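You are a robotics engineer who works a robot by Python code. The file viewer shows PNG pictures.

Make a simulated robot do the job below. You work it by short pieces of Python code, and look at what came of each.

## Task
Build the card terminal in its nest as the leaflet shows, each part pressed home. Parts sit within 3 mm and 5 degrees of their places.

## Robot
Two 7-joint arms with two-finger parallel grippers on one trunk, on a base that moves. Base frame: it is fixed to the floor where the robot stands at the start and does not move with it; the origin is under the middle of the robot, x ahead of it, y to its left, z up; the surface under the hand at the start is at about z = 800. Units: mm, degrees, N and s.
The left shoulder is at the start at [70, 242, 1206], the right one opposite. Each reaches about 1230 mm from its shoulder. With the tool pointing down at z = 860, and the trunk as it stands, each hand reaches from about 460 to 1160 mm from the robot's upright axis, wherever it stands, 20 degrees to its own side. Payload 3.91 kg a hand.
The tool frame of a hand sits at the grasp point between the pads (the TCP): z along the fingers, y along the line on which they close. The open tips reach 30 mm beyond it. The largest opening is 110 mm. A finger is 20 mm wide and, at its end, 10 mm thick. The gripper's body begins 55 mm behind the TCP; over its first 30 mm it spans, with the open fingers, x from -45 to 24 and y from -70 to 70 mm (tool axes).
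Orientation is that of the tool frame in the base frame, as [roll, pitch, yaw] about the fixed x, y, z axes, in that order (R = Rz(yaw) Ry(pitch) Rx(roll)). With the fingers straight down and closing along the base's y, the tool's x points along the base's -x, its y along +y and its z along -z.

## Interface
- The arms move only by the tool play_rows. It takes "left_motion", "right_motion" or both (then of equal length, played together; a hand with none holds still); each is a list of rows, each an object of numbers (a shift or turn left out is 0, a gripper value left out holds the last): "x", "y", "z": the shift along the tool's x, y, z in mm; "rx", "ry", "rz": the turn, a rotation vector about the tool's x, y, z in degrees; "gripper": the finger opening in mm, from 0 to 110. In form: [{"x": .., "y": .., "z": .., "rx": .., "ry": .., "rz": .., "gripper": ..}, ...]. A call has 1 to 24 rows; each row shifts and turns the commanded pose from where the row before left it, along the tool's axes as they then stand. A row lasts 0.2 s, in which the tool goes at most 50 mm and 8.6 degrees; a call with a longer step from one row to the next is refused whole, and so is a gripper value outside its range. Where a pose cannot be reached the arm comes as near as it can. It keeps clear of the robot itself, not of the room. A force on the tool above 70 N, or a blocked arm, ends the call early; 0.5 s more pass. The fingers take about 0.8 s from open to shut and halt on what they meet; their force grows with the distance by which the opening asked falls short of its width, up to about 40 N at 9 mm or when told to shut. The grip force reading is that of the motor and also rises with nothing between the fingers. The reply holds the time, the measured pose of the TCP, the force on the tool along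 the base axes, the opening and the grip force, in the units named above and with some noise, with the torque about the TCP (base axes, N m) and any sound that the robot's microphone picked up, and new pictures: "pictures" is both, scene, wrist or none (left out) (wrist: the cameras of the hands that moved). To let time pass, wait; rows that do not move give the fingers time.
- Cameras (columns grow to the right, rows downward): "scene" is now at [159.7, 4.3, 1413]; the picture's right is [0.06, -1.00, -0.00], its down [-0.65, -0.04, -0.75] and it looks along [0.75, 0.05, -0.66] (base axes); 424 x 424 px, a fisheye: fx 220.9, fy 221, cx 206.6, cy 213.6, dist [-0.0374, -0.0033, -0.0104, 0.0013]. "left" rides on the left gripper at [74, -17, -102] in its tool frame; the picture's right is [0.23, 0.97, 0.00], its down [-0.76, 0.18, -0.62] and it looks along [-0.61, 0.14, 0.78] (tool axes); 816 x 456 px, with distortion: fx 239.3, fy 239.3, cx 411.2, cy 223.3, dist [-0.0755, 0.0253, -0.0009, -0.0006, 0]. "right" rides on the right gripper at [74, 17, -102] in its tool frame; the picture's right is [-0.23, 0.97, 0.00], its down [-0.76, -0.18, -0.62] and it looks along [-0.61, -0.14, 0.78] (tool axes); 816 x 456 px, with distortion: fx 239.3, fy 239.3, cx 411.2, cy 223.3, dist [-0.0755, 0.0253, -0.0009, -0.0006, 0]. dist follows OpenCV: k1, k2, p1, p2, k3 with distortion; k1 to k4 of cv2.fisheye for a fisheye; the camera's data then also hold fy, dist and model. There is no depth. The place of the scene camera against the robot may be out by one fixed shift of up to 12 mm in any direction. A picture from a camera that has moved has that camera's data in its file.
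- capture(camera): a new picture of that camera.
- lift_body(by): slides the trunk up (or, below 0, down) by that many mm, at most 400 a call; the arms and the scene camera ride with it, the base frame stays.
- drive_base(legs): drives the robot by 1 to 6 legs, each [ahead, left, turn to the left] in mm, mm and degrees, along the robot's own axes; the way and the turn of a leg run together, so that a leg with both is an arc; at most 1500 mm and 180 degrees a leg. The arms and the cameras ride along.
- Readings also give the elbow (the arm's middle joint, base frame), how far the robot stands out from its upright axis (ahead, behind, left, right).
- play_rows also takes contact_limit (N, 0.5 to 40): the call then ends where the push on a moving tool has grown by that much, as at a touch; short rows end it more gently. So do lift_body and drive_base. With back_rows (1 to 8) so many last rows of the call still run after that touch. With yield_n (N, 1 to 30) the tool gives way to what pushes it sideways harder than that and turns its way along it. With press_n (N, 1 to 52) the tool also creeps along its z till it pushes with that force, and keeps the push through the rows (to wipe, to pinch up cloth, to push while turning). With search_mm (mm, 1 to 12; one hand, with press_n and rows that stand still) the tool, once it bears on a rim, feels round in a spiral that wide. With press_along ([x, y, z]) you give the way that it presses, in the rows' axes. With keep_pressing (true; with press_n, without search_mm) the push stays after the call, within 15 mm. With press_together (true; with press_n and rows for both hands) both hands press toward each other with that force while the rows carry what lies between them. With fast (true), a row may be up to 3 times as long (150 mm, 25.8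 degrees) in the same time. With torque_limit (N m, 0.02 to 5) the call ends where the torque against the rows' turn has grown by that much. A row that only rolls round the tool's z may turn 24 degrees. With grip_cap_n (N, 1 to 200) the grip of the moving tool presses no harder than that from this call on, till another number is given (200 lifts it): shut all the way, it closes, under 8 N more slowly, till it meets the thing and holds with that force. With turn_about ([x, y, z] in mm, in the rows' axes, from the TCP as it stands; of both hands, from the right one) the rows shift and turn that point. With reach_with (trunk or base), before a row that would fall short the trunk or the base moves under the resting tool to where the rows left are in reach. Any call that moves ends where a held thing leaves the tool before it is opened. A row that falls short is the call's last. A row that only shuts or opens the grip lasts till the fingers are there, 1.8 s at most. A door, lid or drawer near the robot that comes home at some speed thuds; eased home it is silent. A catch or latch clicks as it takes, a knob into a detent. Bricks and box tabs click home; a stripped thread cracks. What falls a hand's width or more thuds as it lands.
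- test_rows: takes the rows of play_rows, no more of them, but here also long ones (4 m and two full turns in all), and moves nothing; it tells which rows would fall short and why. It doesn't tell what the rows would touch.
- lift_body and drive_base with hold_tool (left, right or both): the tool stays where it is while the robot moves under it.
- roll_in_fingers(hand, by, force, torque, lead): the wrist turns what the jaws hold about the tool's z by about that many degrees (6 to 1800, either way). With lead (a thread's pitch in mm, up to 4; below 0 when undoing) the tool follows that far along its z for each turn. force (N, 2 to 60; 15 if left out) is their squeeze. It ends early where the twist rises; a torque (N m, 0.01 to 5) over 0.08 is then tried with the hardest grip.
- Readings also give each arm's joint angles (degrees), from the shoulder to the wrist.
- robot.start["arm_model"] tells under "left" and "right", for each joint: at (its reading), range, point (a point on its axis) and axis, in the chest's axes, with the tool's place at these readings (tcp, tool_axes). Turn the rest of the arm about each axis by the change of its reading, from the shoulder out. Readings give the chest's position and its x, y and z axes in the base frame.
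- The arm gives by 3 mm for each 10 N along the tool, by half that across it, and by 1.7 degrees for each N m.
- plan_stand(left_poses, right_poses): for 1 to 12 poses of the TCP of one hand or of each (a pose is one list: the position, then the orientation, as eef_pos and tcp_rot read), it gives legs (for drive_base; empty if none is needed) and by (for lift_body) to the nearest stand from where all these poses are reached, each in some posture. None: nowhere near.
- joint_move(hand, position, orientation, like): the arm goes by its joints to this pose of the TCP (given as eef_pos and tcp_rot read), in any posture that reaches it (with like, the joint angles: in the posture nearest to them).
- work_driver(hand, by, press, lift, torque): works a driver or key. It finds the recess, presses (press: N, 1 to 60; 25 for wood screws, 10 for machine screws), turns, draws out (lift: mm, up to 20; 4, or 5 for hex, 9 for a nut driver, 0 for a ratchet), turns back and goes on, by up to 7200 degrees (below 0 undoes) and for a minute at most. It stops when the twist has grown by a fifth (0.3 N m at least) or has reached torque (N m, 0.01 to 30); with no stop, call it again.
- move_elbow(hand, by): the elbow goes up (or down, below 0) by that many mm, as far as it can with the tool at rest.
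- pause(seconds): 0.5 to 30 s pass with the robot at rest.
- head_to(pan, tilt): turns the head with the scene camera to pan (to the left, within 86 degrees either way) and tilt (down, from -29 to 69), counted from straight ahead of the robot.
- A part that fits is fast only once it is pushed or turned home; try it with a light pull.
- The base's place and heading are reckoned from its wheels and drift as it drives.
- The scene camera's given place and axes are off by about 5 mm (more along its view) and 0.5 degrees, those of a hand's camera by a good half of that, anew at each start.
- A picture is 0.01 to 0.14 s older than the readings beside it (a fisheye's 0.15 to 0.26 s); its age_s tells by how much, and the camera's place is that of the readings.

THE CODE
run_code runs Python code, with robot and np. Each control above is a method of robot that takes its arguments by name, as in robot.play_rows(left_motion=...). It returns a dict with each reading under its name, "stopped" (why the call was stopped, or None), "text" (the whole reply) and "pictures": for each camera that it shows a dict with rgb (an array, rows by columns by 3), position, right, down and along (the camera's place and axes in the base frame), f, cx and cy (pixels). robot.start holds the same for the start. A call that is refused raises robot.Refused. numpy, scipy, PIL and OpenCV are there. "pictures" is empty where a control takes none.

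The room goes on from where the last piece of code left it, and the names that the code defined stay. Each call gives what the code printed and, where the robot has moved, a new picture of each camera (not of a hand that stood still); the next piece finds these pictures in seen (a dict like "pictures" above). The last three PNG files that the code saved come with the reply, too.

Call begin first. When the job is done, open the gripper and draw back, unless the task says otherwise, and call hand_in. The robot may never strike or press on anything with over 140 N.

Request:
begin()

```text
The code runs in /workdir/runs/start0.
time: 0.0
left_eef_pos: [723.1, 214.7, 1070.6]
left_tcp_rot: [179.9, -0.2, 179.9]
left_ft_force: [0.0, 0.4, 0.2]
left_moment: [-0.02, 0.05, 0.02]
left_grip_width: 110.1
left_grip_force: 0.0
left_joint angles: [73.1, 46.7, -61.5, 111.9, -95.6, 108.8, -118.7]
left_elbow: [451.5, 613.2, 1108.0]
right_eef_pos: [775.7, -452.3, 1054.2]
right_tcp_rot: [-179.9, 0.0, 180.0]
right_ft_force: [1.2, -0.1, -0.4]
right_moment: [0.01, 0.0, 0.01]
right_grip_width: 110.1
right_grip_force: 0.0
right_joint angles: [62.4, 58.0, -47.3, 100.0, -101.9, 110.1, -145.7]
right_elbow: [355.7, -686.2, 1085.5]
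trunk travel left (down, up): [-651.0, 289.0]
robot x, y, heading: [1.0, 2.2, 0.3]
stands out: [841.0, 270.0, 706.0, 785.0]
chest position: [11.5, -1.1, 1205.5]
chest axes: [[1.0, 0.0, -0.0094], [0.0, 1.0, 0.0011], [0.0094, -0.0011, 1.0]]
head pan, tilt: [3.6, 40.4]
at 0 s; pictures: scene, right, left
```

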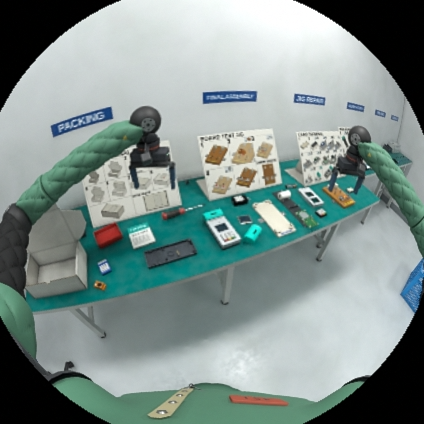

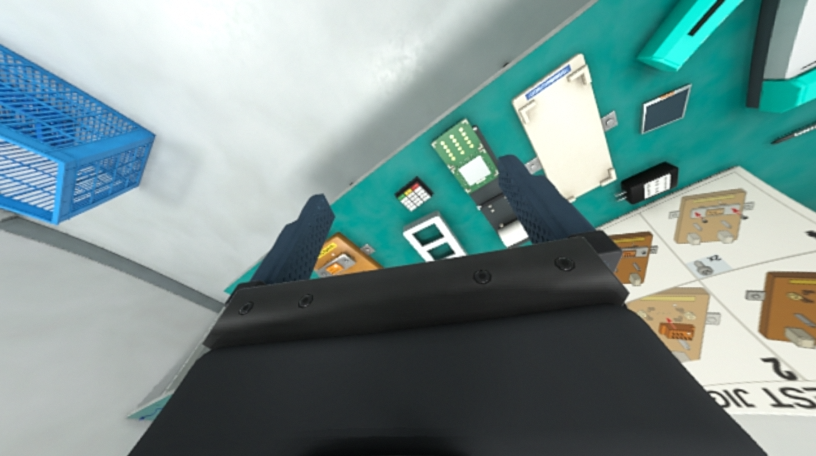

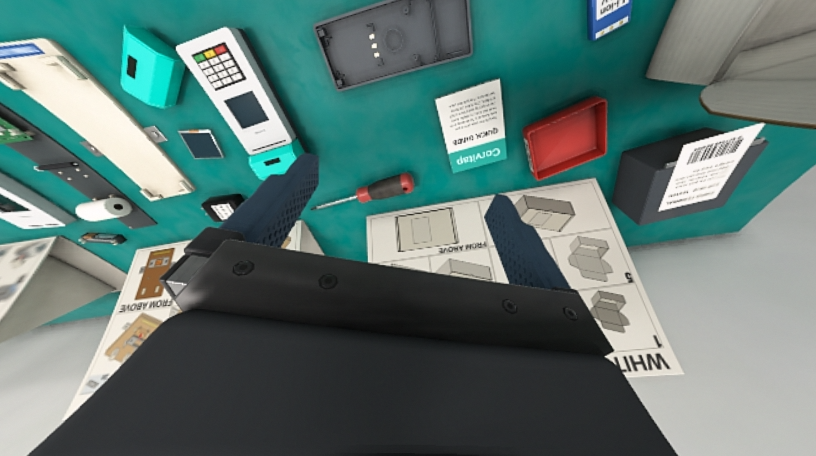

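```python
import numpy as np, cv2
from PIL import Image
print(robot.start.keys())
for k,v in robot.start['pictures'].items():
    print(k,{a:(b if a!='rgb' else b.shape) for a,b in v.items()})
print(robot.start['arm_model'])
def save(img,name,scale=1,crop=None):
    im=img
    if crop: im=im[crop[1]:crop[3],crop[0]:crop[2]]
    im=cv2.resize(im,None,fx=scale,fy=scale,interpolation=cv2.INTER_CUBIC)
    Image.fromarray(im).save(name)
P=robot.start['pictures']
save(P['scene']['rgb'],'a.png',4,(130,80,424,300))
save(P['right']['rgb'][::-1,::-1].copy(),'b.png',2)
```

```text
dict_keys(['stopped', 'text', 'time', 'left_eef_pos', 'left_tcp_rot', 'left_ft_force', 'left_moment', 'left_grip_width', 'left_grip_force', 'left_joint angles', 'left_elbow', 'right_eef_pos', 'right_tcp_rot', 'right_ft_force', 'right_moment', 'right_grip_width', 'right_grip_force', 'right_joint angles', 'right_elbow', 'trunk travel left (down, up)', 'robot x, y, heading', 'stands out', 'chest position', 'chest axes', 'head pan, tilt', 'pictures', 'arm_model'])
scene {'position': array([ 159.7,    4.3, 1413. ]), 'right': array([ 0.0622, -0.9981, -0.0017]), 'down': array([-0.6547, -0.0395, -0.7549]), 'along': array([ 0.7533,  0.0481, -0.6559]), 'f': 220.9, 'cx': 206.6, 'cy': 213.6, 'fy': 221.0, 'dist': array([-0.0374, -0.0033, -0.0104,  0.0013]), 'model': 'fisheye', 'age_s': 0.187, 'rgb': (424, 424, 3)}
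right {'position': array([ 701.8, -434.9, 1156.6]), 'right': array([2.263e-01, 9.740e-01, 8.000e-04]), 'down': array([ 0.7618, -0.1775,  0.623 ]), 'along': array([ 0.607 , -0.1404, -0.7822]), 'f': 239.3, 'cx': 411.2, 'cy': 223.3, 'fy': 239.3, 'dist': array([-0.0755,  0.0253, -0.0009, -0.0006,  0.    ]), 'model': 'radial', 'age_s': 0.114, 'rgb': (456, 816, 3)}
left {'position': array([ 651. ,  197.1, 1172.1]), 'right': array([-0.2271,  0.9738,  0.001 ]), 'down': array([0.7624, 0.1771, 0.6223]), 'along': array([ 0.6059,  0.1421, -0.7827]), 'f': 239.3, 'cx': 411.2, 'cy': 223.3, 'fy': 239.3, 'dist': array([-0.0755,  0.0253, -0.0009, -0.0006,  0.    ]), 'model': 'radial', 'age_s': 0.119, 'rgb': (456, 816, 3)}
{'left': {'at': [73.09, 46.65, -61.47, 111.88, -95.57, 108.8, -118.67], 'range': [[-66.0, 170.0], [-23.0, 147.0], [-147.0, 147.0], [2.0, 144.0], [-164.0, 164.0], [-115.0, 115.0], [-172.0, 172.0]], 'point': [[58.6, 157.3, 1.1], [58.6, 243.9, 1.0], [165.5, 361.8, -30.5], [442.5, 614.7, -93.7], [547.2, 498.8, -43.6], [699.3, 216.9, 68.8], [700.3, 216.9, 13.8]], 'axis': [[0.0, -1.0, 0.0011], [0.2818, 0.0011, 0.9595], [-0.6586, -0.727, 0.1943], [0.0856, -0.3289, -0.9405], [-0.4483, 0.8303, -0.3312], [0.8773, 0.4798, 0.0153], [-0.0179, 0.0009, 0.9998]], 'slides': [False, False, False, False, False, False, False], 'tcp': [702.7, 216.7, -121.2], 'tool_axes': [[-0.9998, 0.0, -0.0179], [0.0, 1.0, -0.0009], [0.0179, -0.0009, -0.9998]]}, 'right': {'at': [62.39, 58.04, -47.32, 99.96, -101.88, 110.09, -145.68], 'range': [[-66.0, 170.0], [-23.0, 147.0], [-147.0, 147.0], [2.0, 144.0], [-164.0, 164.0], [-115.0, 115.0], [-172.0, 172.0]], 'point': [[58.6, -154.5, 1.5], [58.6, -241.1, 1.6], [135.1, -378.8, -37.3], [345.6, -685.6, -116.3], [491.3, -629.4, -66.1], [752.4, -449.3, 54.7], [753.4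, -449.4, -0.3]], 'axis': [[0.0, -1.0, 0.0011], [-0.455, -0.001, -0.8905], [0.4714, -0.8487, -0.2399], [-0.1776, -0.3578, 0.9168], [0.7693, 0.5305, 0.356], [-0.564, 0.8257, -0.0116], [0.0177, -0.002, -0.9998]], 'slides': [False, False, False, False, False, False, False], 'tcp': [755.8, -449.7, -135.2], 'tool_axes': [[-0.9998, -0.0004, -0.0177], [-0.0004, 1.0, -0.002], [0.0177, -0.002, -0.9998]]}}
at 0 s; pictures: a.png, b.png
```

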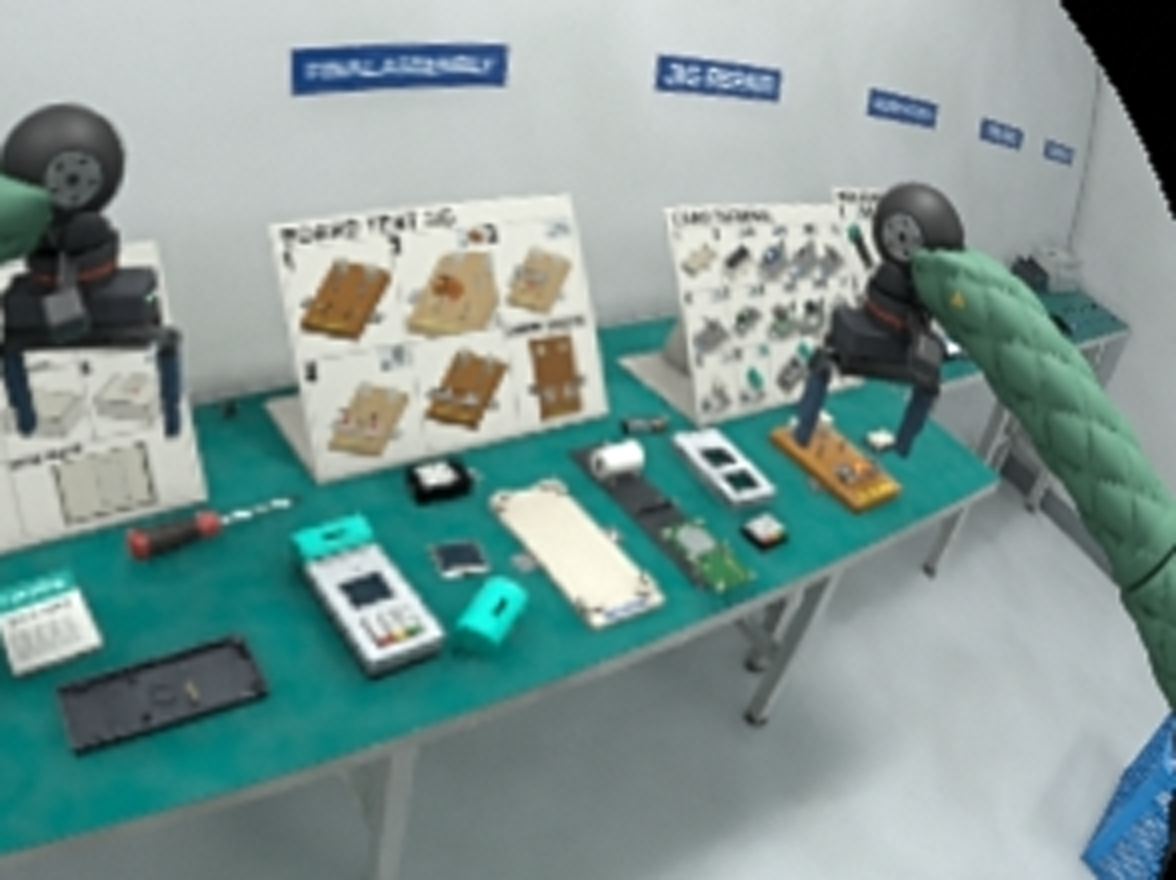

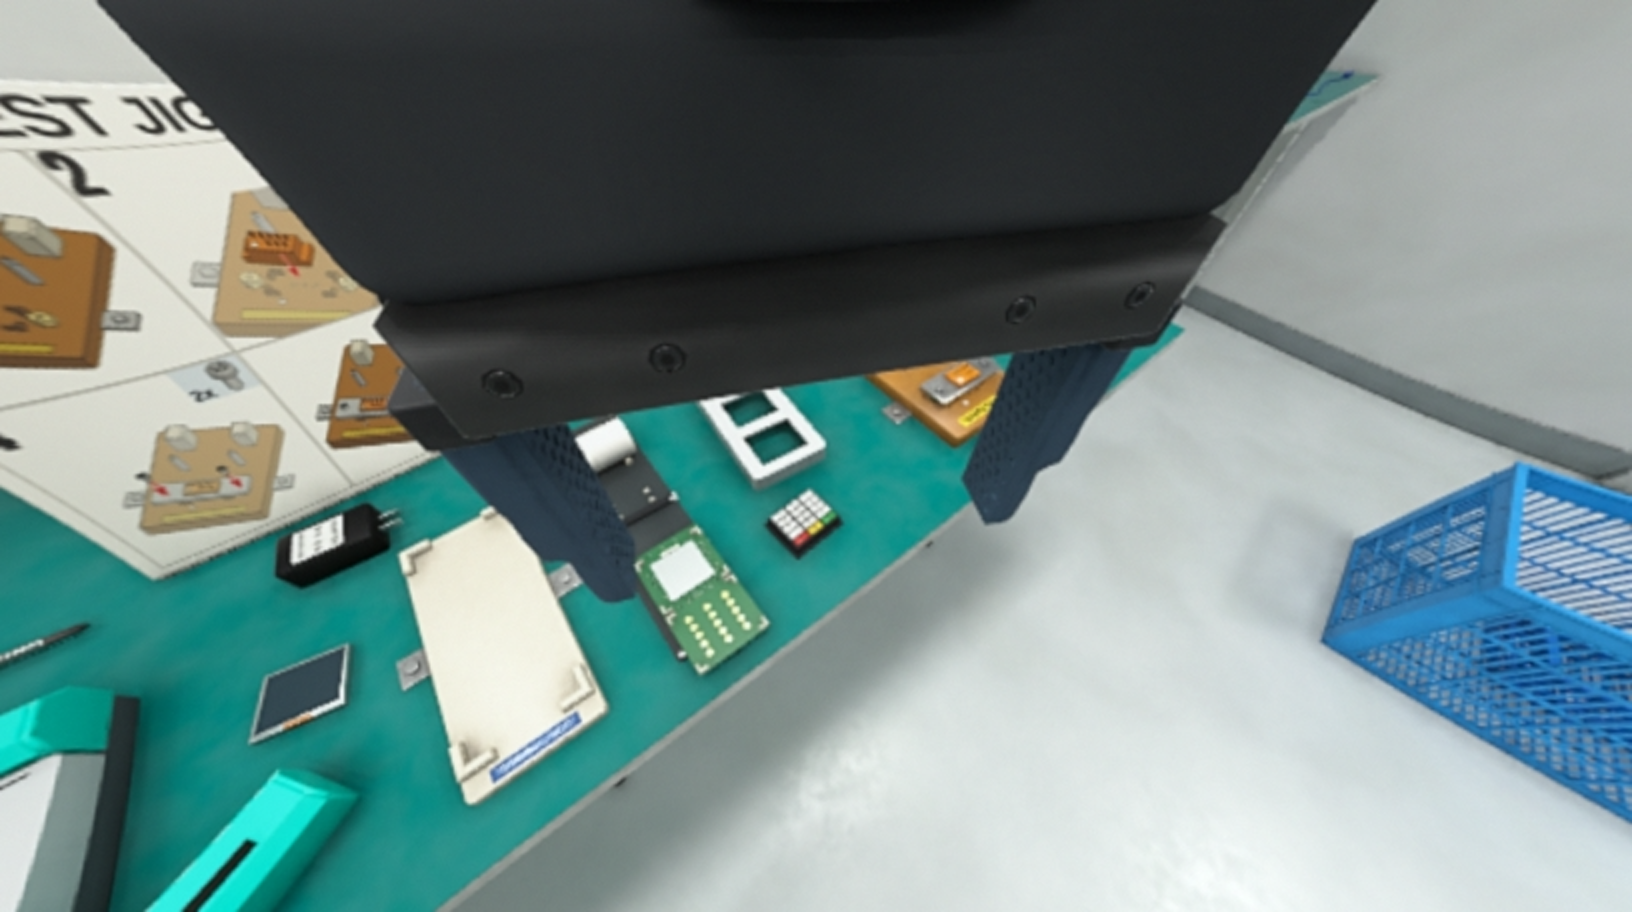

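```python
from scipy.spatial.transform import Rotation as Rot
import time, pickle
def Rm(rpy): return Rot.from_euler('xyz',rpy,degrees=True).as_matrix()
def rpy(R): return Rot.from_matrix(R).as_euler('xyz',degrees=True)
def camR(c):
    R=np.stack([c['right'],c['down'],c['along']],1)
    u,s,vt=np.linalg.svd(R); return u@vt
def Kmat(c): return np.array([[c['f'],0,c['cx']],[0,c.get('fy',c['f']),c['cy']],[0,0,1.]])
def proj(c,P):
    P=np.asarray(P,float); sh=P.shape[:-1]; P=P.reshape(-1,3)
    q=(P-c['position'])@camR(c); d=c['dist']
    if c['model']=='fisheye':
        r=np.hypot(q[:,0],q[:,1])+1e-9; th=np.arctan2(r,q[:,2])
        td=th*(1+d[0]*th**2+d[1]*th**4+d[2]*th**6+d[3]*th**8)
        x=td*q[:,0]/r; y=td*q[:,1]/r; bad=th>1.5
    else:
        z=np.maximum(q[:,2],1e-6); a=q[:,0]/z; b=q[:,1]/z; r2=a*a+b*b
        k=1+d[0]*r2+d[1]*r2*r2+d[4]*r2**3
        x=a*k+2*d[2]*a*b+d[3]*(r2+2*a*a); y=b*k+d[2]*(r2+2*b*b)+2*d[3]*a*b
        bad=(q[:,2]<=0)|(r2>5)
    uv=np.stack([c['f']*x+c['cx'],c.get('fy',c['f'])*y+c['cy']],1); uv[bad]=-1e4
    return uv.reshape(*sh,2)
def ray(c,uv):
    uv=np.asarray(uv,float).reshape(-1,1,2)
    if c['model']=='fisheye': n=cv2.fisheye.undistortPoints(uv,Kmat(c),np.array(c['dist']))
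    else: n=cv2.undistortPointsIter(uv,Kmat(c),np.array(c['dist']),None,None,(3,200,1e-9))
    n=n.reshape(-1,2); d=np.c_[n,np.ones(len(n))]@camR(c).T
    return d/np.linalg.norm(d,axis=1,keepdims=True)
def onz(c,uv,z):
    d=ray(c,uv); t=(z-c['position'][2])/d[:,2]
    return np.squeeze(c['position']+d*t[:,None])
def tri(obs):
    A=np.zeros((3,3)); b=np.zeros(3)
    for c,uv in obs:
        d=ray(c,uv)[0]; M=np.eye(3)-np.outer(d,d); A+=M; b+=M@c['position']
    p=np.linalg.solve(A,b)
    return p,[np.round(proj(c,p)-np.array(uv),1) for c,uv in obs]
def planeview(c,o,u,v,w,h,s):
    # o: centre, u: picture right, v: picture down, w,h mm, s px/mm
    W,H=int(w*s),int(h*s)
    a=(np.arange(W)-W/2)/s; b=(np.arange(H)-H/2)/s
    P=np.array(o)[None,None]+a[None,:,None]*np.array(u)+b[:,None,None]*np.array(v)
    uv=proj(c,P).astype(np.float32)
    return cv2.remap(c['rgb'],uv[...,0],uv[...,1],cv2.INTER_CUBIC)
def top(c,x,y,z,w,h,s,ang=0,grid=None):
    # picture up = direction ang (deg from +x)
    a=np.radians(ang); f=np.array([np.cos(a),np.sin(a),0]); r=np.array([np.sin(a),-np.cos(a),0])
    im=planeview(c,[x,y,z],r,-f,w,h,s).copy()
    if grid:
        H,W=im.shape[:2]
        for gx in np.arange(np.ceil((x-max(w,h))/grid)*grid,x+max(w,h),grid):
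            for gy in np.arange(np.ceil((y-max(w,h))/grid)*grid,y+max(w,h),grid):
                d=np.array([gx-x,gy-y,0]); px=int(round(W/2+d@r*s)); py=int(round(H/2-d@f*s))
                if 0<=px<W and 0<=py<H:
                    cv2.drawMarker(im,(px,py),(255,0,255),cv2.MARKER_CROSS,7,1)
                    cv2.putText(im,f'{gx:.0f},{gy:.0f}',(px+3,py-3),cv2.FONT_HERSHEY_SIMPLEX,0.35,(255,255,0),1,cv2.LINE_AA)
    return im
save(top(P['scene'],750,-200,800,1900,1100,0.8,0,100),'a.png')
save(top(P['right'],750,-200,800,1000,600,1.5,0,100),'b.png')
save(top(P['left'],750,100,800,1000,600,1.5,0,100),'c.png')
```

```text
at 0 s; pictures: a.png, b.png, c.png
```

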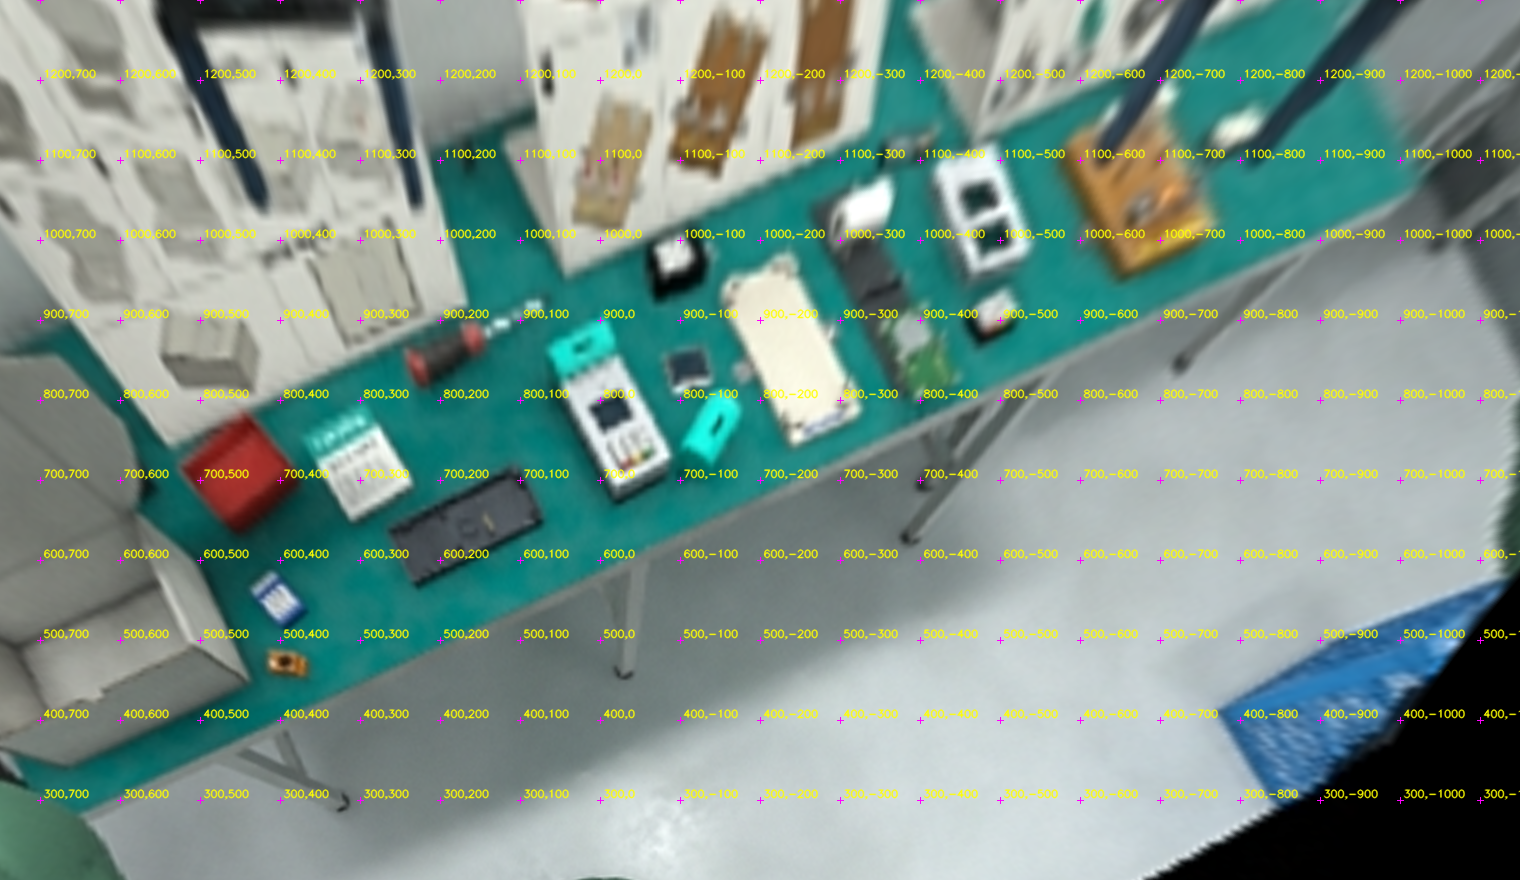

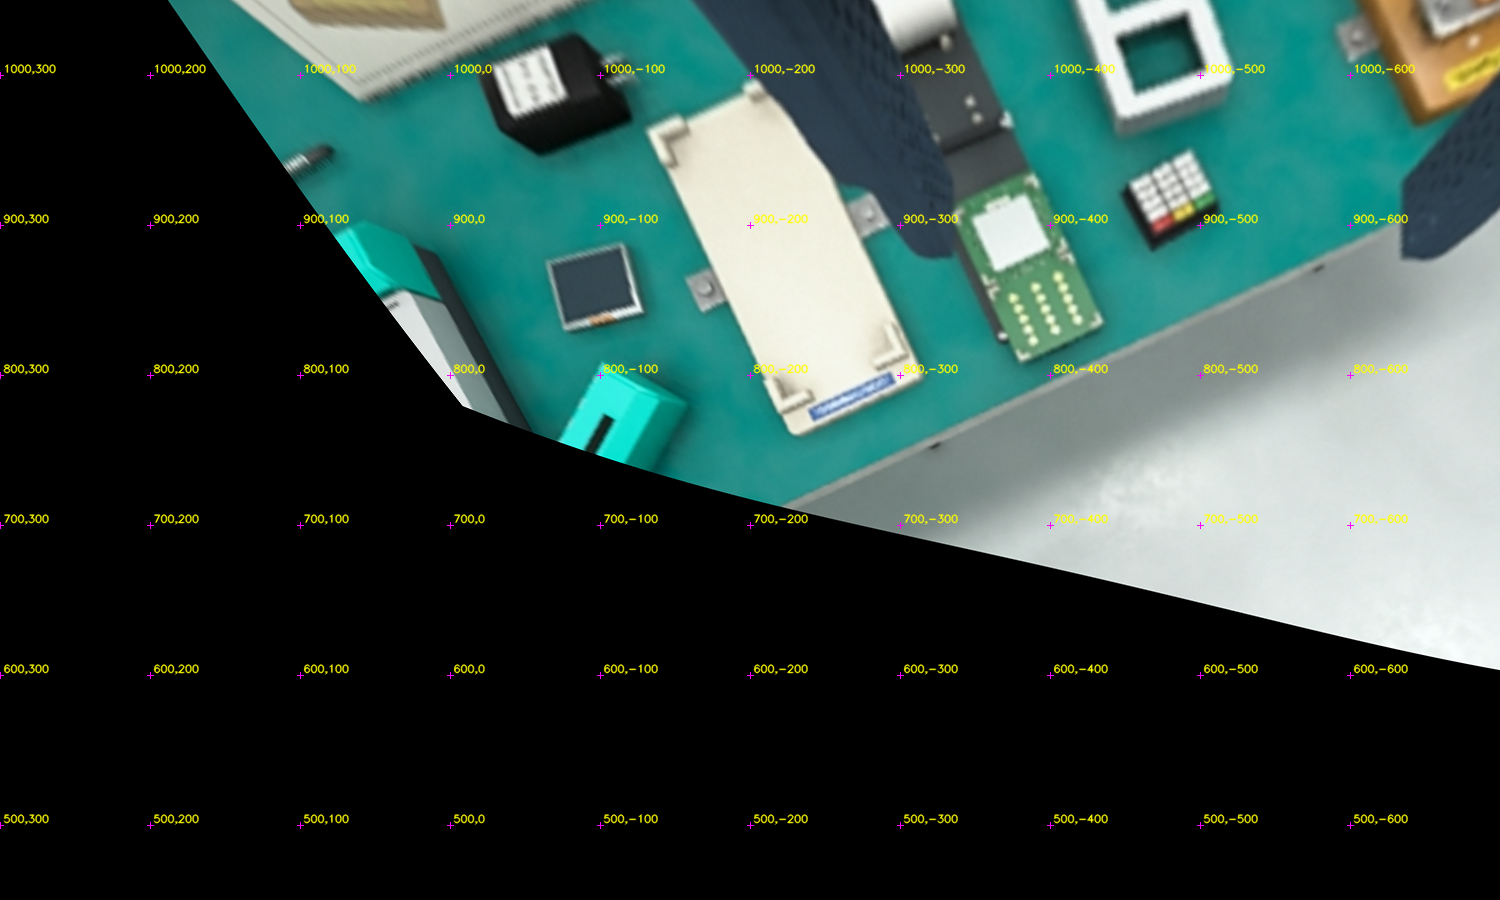

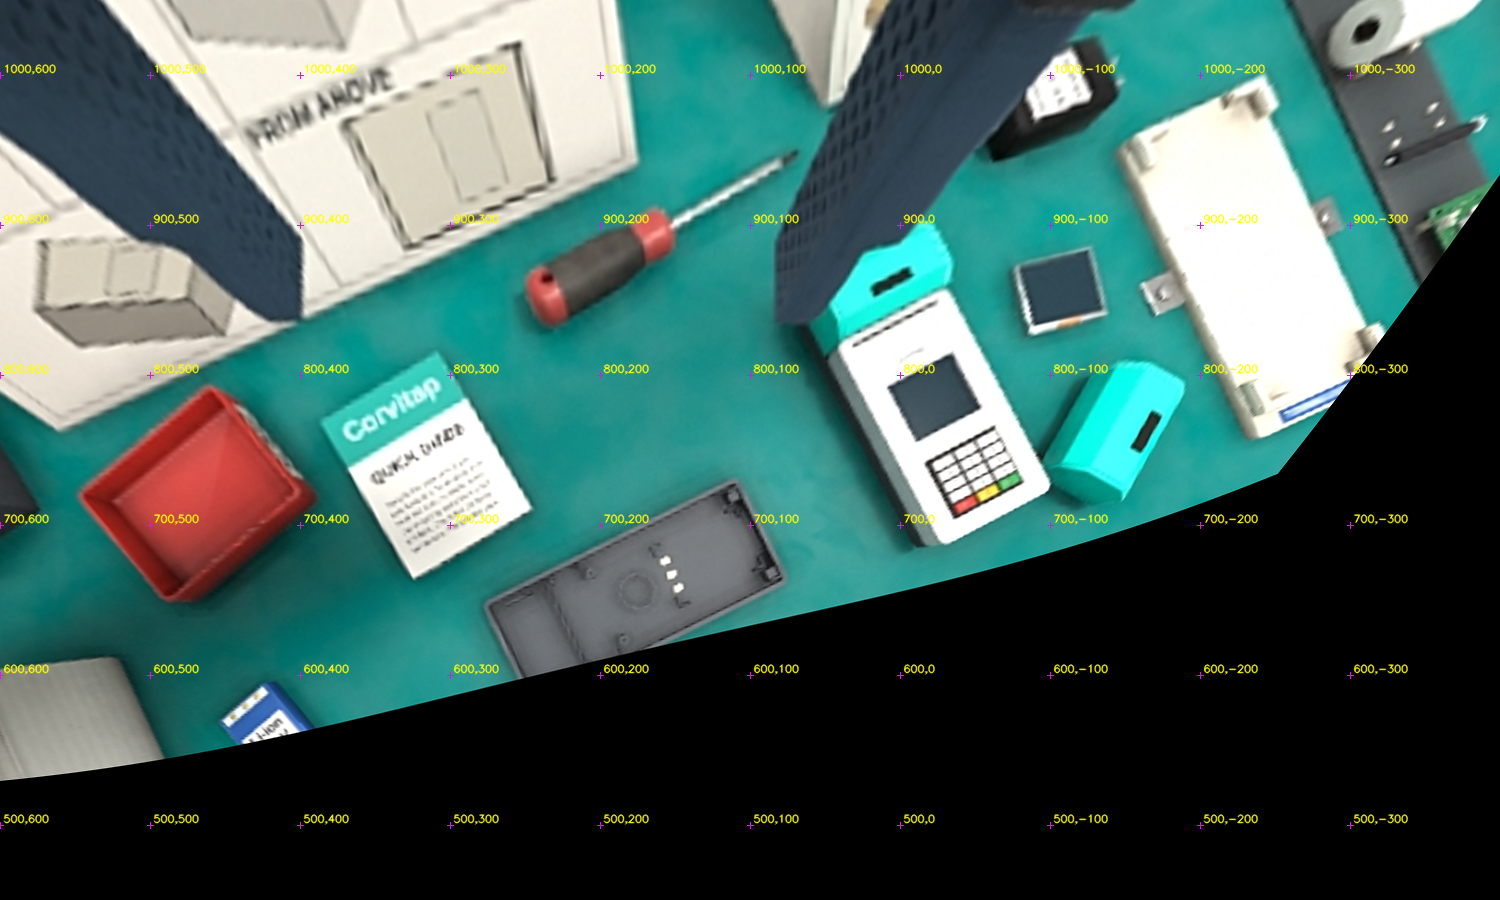

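```python
S={'r':robot.start}
def upd(r):
    if 'left_eef_pos' in r: S['r']=r
    return r
def pose(h):
    r=S['r']; return np.array(r[h+'_eef_pos'],float),Rm(r[h+'_tcp_rot'])
def st(h):
    r=S['r']
    print(h,'t',r['time'],'pos',np.round(r[h+'_eef_pos'],1),'rot',np.round(r[h+'_tcp_rot'],1),'F',np.round(r[h+'_ft_force'],1),'M',np.round(r[h+'_moment'],2),'w',r[h+'_grip_width'],'gf',r[h+'_grip_force'],'stop',r.get('stopped'))
    for l in r['text'].split('\n'):
        if l and not any(l.startswith(k) for k in ['time','left_','right_','trunk travel','robot x','stands out','chest','head pan']): print('   >',l)
def mkrows(p0,R0,p1,R1,step=35,astep=7,n=None,grip=None):
    rv=Rot.from_matrix(R0.T@R1).as_rotvec(); d=np.array(p1,float)-p0
    if n is None: n=max(1,int(np.ceil(max(np.linalg.norm(d)/step,np.degrees(np.linalg.norm(rv))/astep))))
    rows=[];R=R0.copy()
    for i in range(n):
        t=R.T@(d/n); w=np.degrees(rv/n)
        row=dict(x=float(t[0]),y=float(t[1]),z=float(t[2]),rx=float(w[0]),ry=float(w[1]),rz=float(w[2]))
        if grip is not None: row['gripper']=float(grip)
        rows.append(row); R=R@Rot.from_rotvec(rv/n).as_matrix()
    return rows
def play(h,rows,**k):
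    r=None
    for i in range(0,len(rows),24):
        r=upd(robot.play_rows(**{h+'_motion':rows[i:i+24]},**k))
        if r['stopped']: print('STOPPED',r['stopped']); break
    return r
def goto(h,p=None,R=None,grip=None,step=35,astep=7,**k):
    p0,R0=pose(h)
    return play(h,mkrows(p0,R0,p0 if p is None else p,R0 if R is None else R,step,astep,grip=grip),**k)
def test(h,p,R):
    p0,R0=pose(h)
    rows=mkrows(p0,R0,p,R,n=8)
    return robot.test_rows(**{h+'_motion':rows})['text']
def down(yaw,tilt=0):
    # fingers down; yaw = heading of tool -x (camera sits behind); tilt>0 points the fingers toward that heading
    return Rot.from_euler('z',yaw,degrees=True).as_matrix()@Rot.from_euler('y',-tilt,degrees=True).as_matrix()@np.diag([-1.,1,-1])
def cap(c):
    r=robot.capture(camera=c); upd(r); return r['pictures'][c]
goto('left',[620,215,1120],down(0)); st('left')
goto('right',[640,-400,1120],down(0)); st('right')
r=upd(robot.head_to(pan=-65,tilt=55))
save(r['pictures']['scene']['rgb'],'a.png',2)
print(onz(P['scene'],[[402,293],[424,262]],0))
```

```text
left t 2.0 pos [ 618.6  215.9 1121.7] rot [-179.8    0.2  180. ] F [-0.3  0.2 -0.4] M [ 0.    0.   -0.03] w 110.1 gf 0.1 stop None
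   > left joints allow a turn about the tool's z of: [60.0, -280.0]
right t 4.2 pos [ 639.  -399.1 1121.7] rot [180.   0. 180.] F [ 0.1  0.5 -0.3] M [-0.02  0.01  0.  ] w 110.1 gf 0.0 stop None
   > right joints allow a turn about the tool's z of: [300.0, -40.0]
[[  741.76795212 -1826.53115176     0.        ]
 [ 1046.04087496 -2589.01217196     0.        ]]
at 6 s; pictures: scene, right, left, a.png
```

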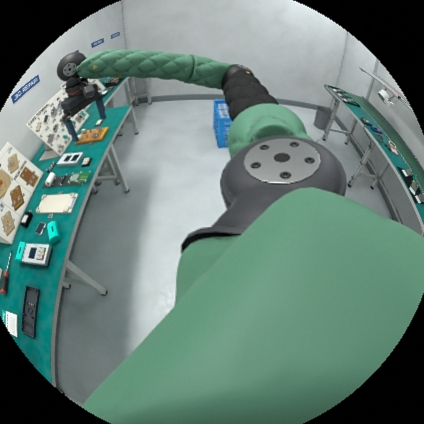

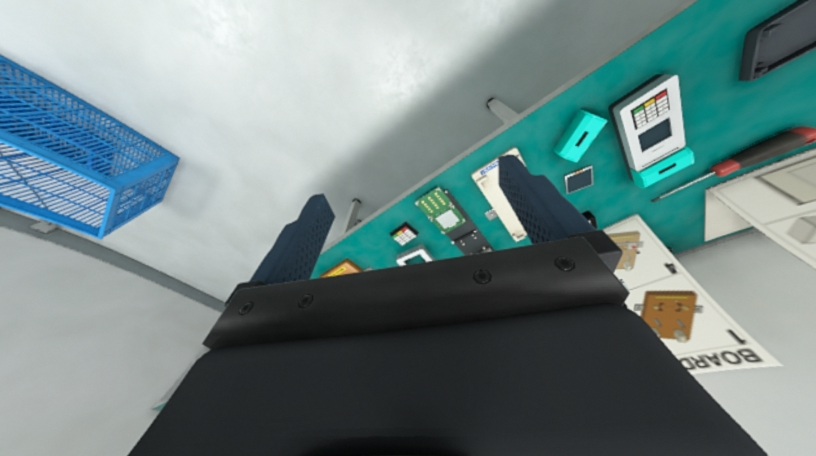

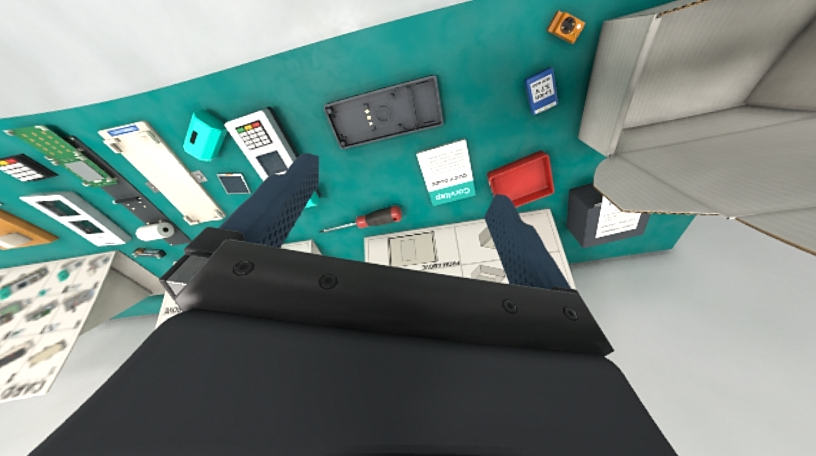

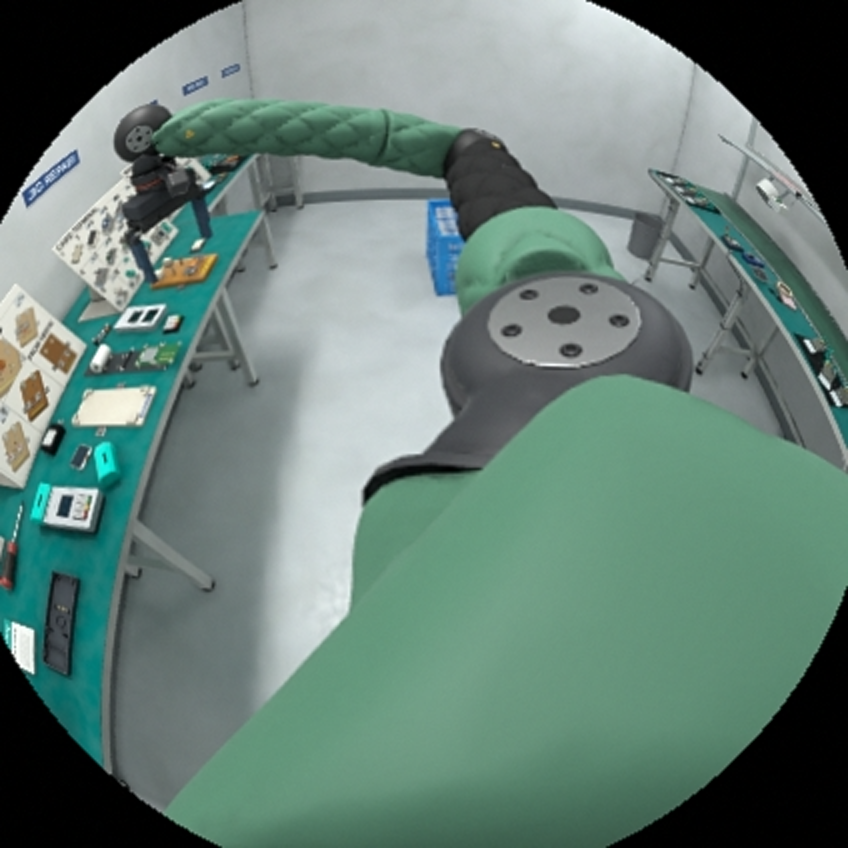

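```python
upd(robot.head_to(pan=0,tilt=42))
r=upd(robot.drive_base(legs=[[228,-500,0],[0,0,24.3]]))
print(r['text'])
save(r['pictures']['scene']['rgb'],'a.png',3)
```

```text
time: 12.5
left_eef_pos: [695.3, -49.7, 1121.0]
left_tcp_rot: [-179.9, 0.2, -154.9]
left_ft_force: [-0.9, -0.2, 0.3]
left_moment: [0.02, 0.03, -0.03]
left_grip_width: 110.1
left_grip_force: 0.0
left_joint angles: [84.3, 54.2, -69.8, 124.9, -84.3, 104.3, -109.2]
left_elbow: [327.2, 269.7, 1185.4]
right_eef_pos: [973.2, -599.4, 1121.7]
right_tcp_rot: [179.9, -0.1, -155.0]
right_ft_force: [-0.3, 0.0, 0.2]
right_moment: [0.01, -0.03, 0.01]
right_grip_width: 110.1
right_grip_force: 0.0
right_joint angles: [72.1, 68.3, -55.5, 119.4, -87.2, 108.5, -130.4]
right_elbow: [802.2, -1047.9, 1157.8]
trunk travel left (down, up): [-652.0, 288.0]
robot x, y, heading: [224.2, -502.8, 24.8]
stands out: [703.0, 270.0, 747.0, 829.0]
chest position: [235.5, -502.2, 1205.8]
chest axes: [[0.9071, 0.4209, -0.0081], [-0.4209, 0.9071, 0.0016], [0.008, 0.002, 1.0]]
head pan, tilt: [-0.1, 42.0]
at 12 s; pictures: scene, right, left, a.png
```

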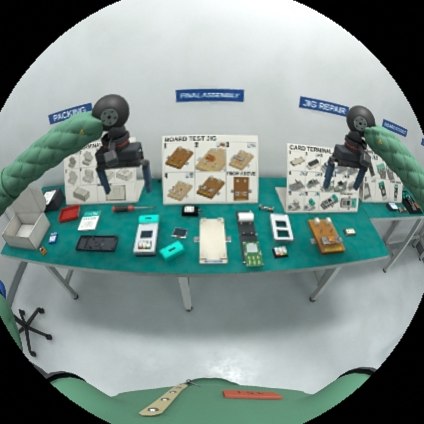

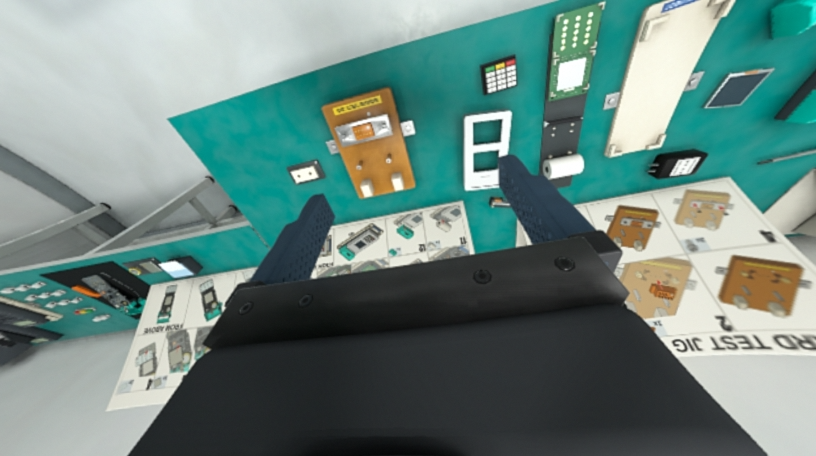

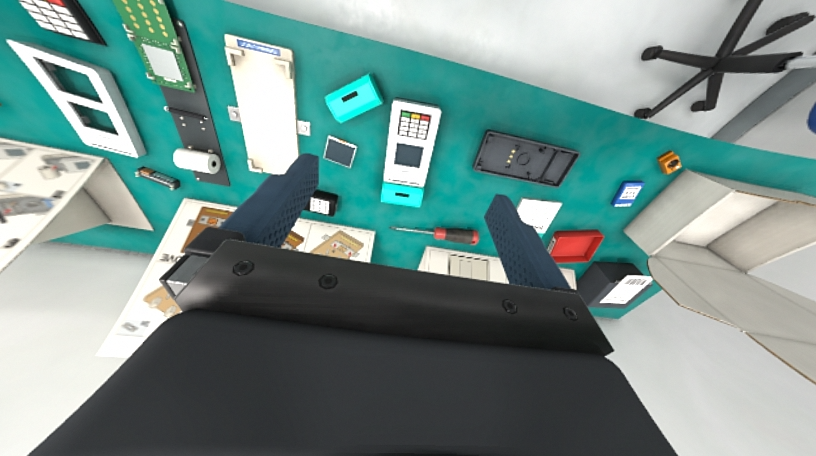

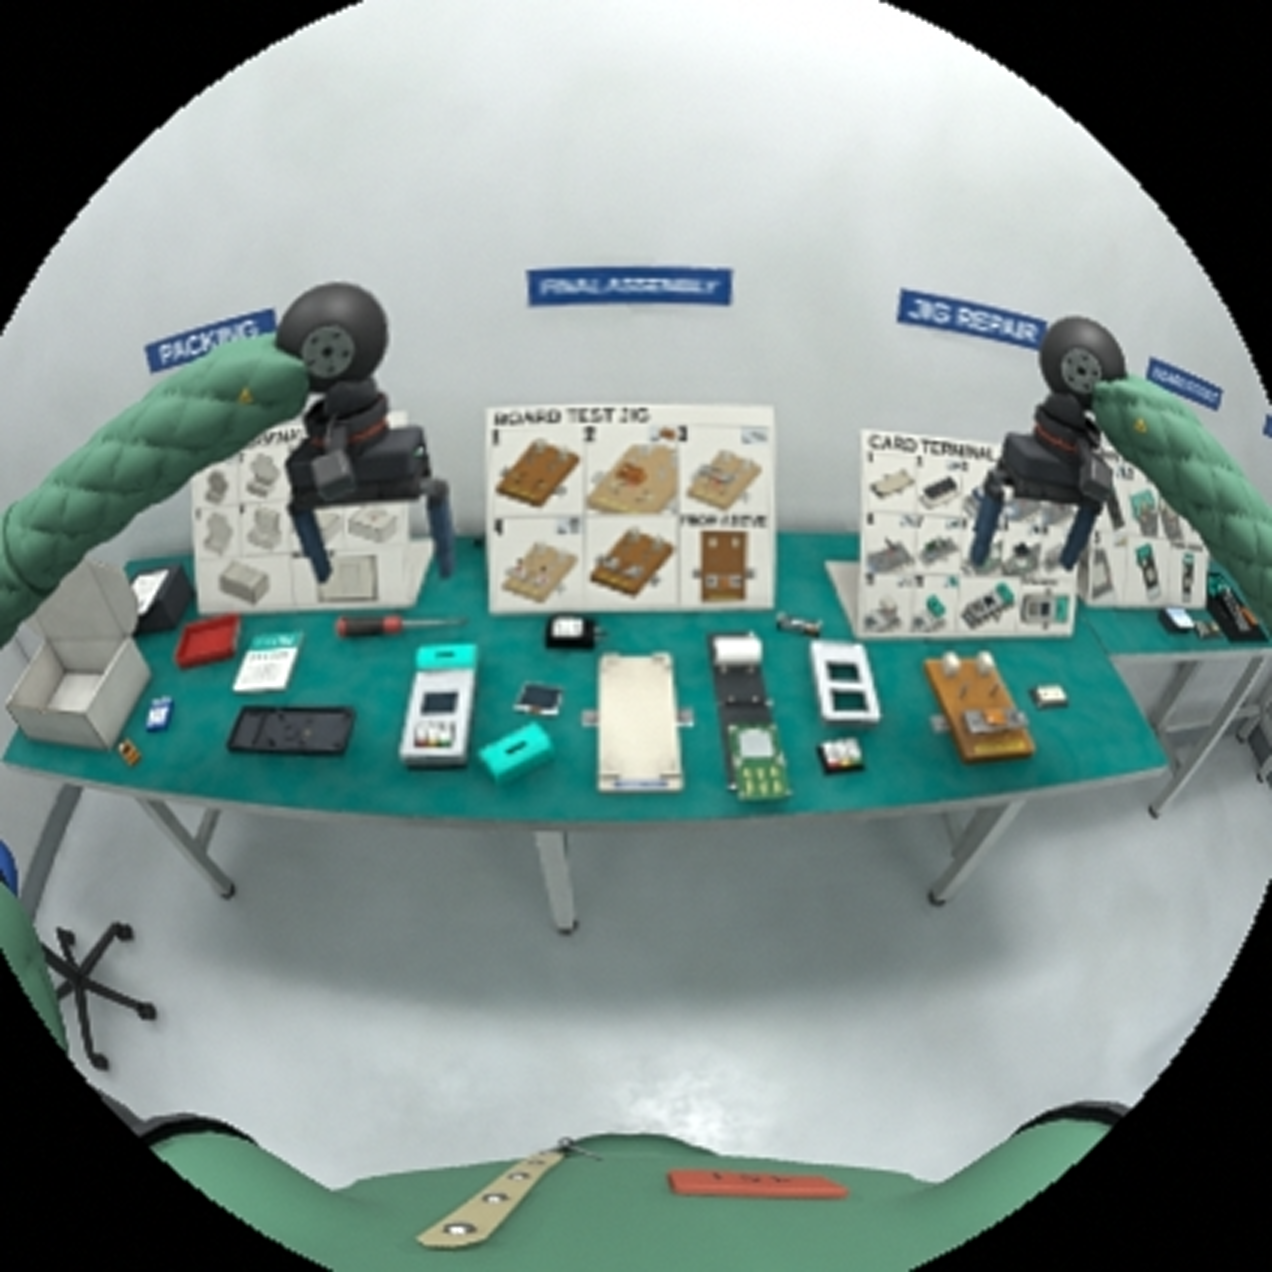

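```python
BO=np.array([224.,-503,0]); BA=24.5; BR=Rot.from_euler('z',BA,degrees=True).as_matrix()
def toB(p): return BR.T@(np.array(p,float)-BO)
def toW(p): return BR@np.array(p,float)+BO
def cB(c):
    d=dict(c); d['position']=toB(c['position'])
    for k in ['right','down','along']: d[k]=BR.T@c[k]
    return d
def pose(h):
    r=S['r']; return toB(r[h+'_eef_pos']),BR.T@Rm(r[h+'_tcp_rot'])
def force(h): return BR.T@np.array(S['r'][h+'_ft_force'])
def ypt(R):
    # yaw, tilt, side lean
    e=Rot.from_matrix(R@np.diag([-1.,1,-1])).as_euler('ZYX',degrees=True); return np.array([e[0],-e[1],e[2]])
def st(h):
    r=S['r']; p,R=pose(h)
    print(h,'t',r['time'],'pos',np.round(p,1),'yaw/tilt/lean',np.round(ypt(R),1),'F',np.round(force(h),1),'M',np.round(BR.T@np.array(r[h+'_moment']),2),'w',r[h+'_grip_width'],'gf',r[h+'_grip_force'],'stop',r.get('stopped'))
    for l in r['text'].split('\n'):
        if l and not any(l.startswith(k) for k in ['time','left_','right_','trunk travel','robot x','stands out','chest','head pan']): print('   >',l)
def cap(c):
    r=robot.capture(camera=c); upd(r); d=cB(r['pictures'][c])
    if c!='scene': d['tp'],d['tR']=pose(c)
    return d
np.set_printoptions(suppress=True,linewidth=160)
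I={}
I['s1']=cB(seen['scene']); I['r1']=cB(seen['right']); I['l1']=cB(seen['left']); I['s0']=cB(P['scene'])
st('left');st('right')
print(onz(I['s1'],[[858/3,637/3],[1074/3,634/3]],800))
print(tri([(I['s1'],(862/3,430/3)),(I['s0'],(130+667/4,80+207/4))]))
save(top(I['s1'],750,0,800,1900,600,0.85,0,100),'a.png')
save(top(I['r1'],750,-350,800,1000,500,1.5,0,100),'b.png')
save(top(I['l1'],750,300,800,1200,500,1.3,0,100),'c.png')
```

```text
left t 12.5 pos [ 616.8  217.  1121. ] yaw/tilt/lean [ 0.6  0.2 -0.1] F [-0.9  0.2  0.3] M [ 0.03  0.02 -0.03] w 110.1 gf 0.0 stop None
right t 12.5 pos [ 641.8 -398.4 1121.7] yaw/tilt/lean [ 0.5 -0.1  0.1] F [-0.3  0.1  0.2] M [-0.   -0.03  0.01] w 110.1 gf 0.0 stop None
[[ 836.46811247 -344.01461344  800.        ]
 [ 847.01461981 -771.70496836  800.        ]]
(array([ 972.3457845 , -334.22028443, 1063.10187447]), [array([-0.,  0.]), array([-0., -0.])])
at 12 s; pictures: a.png, b.png, c.png
```

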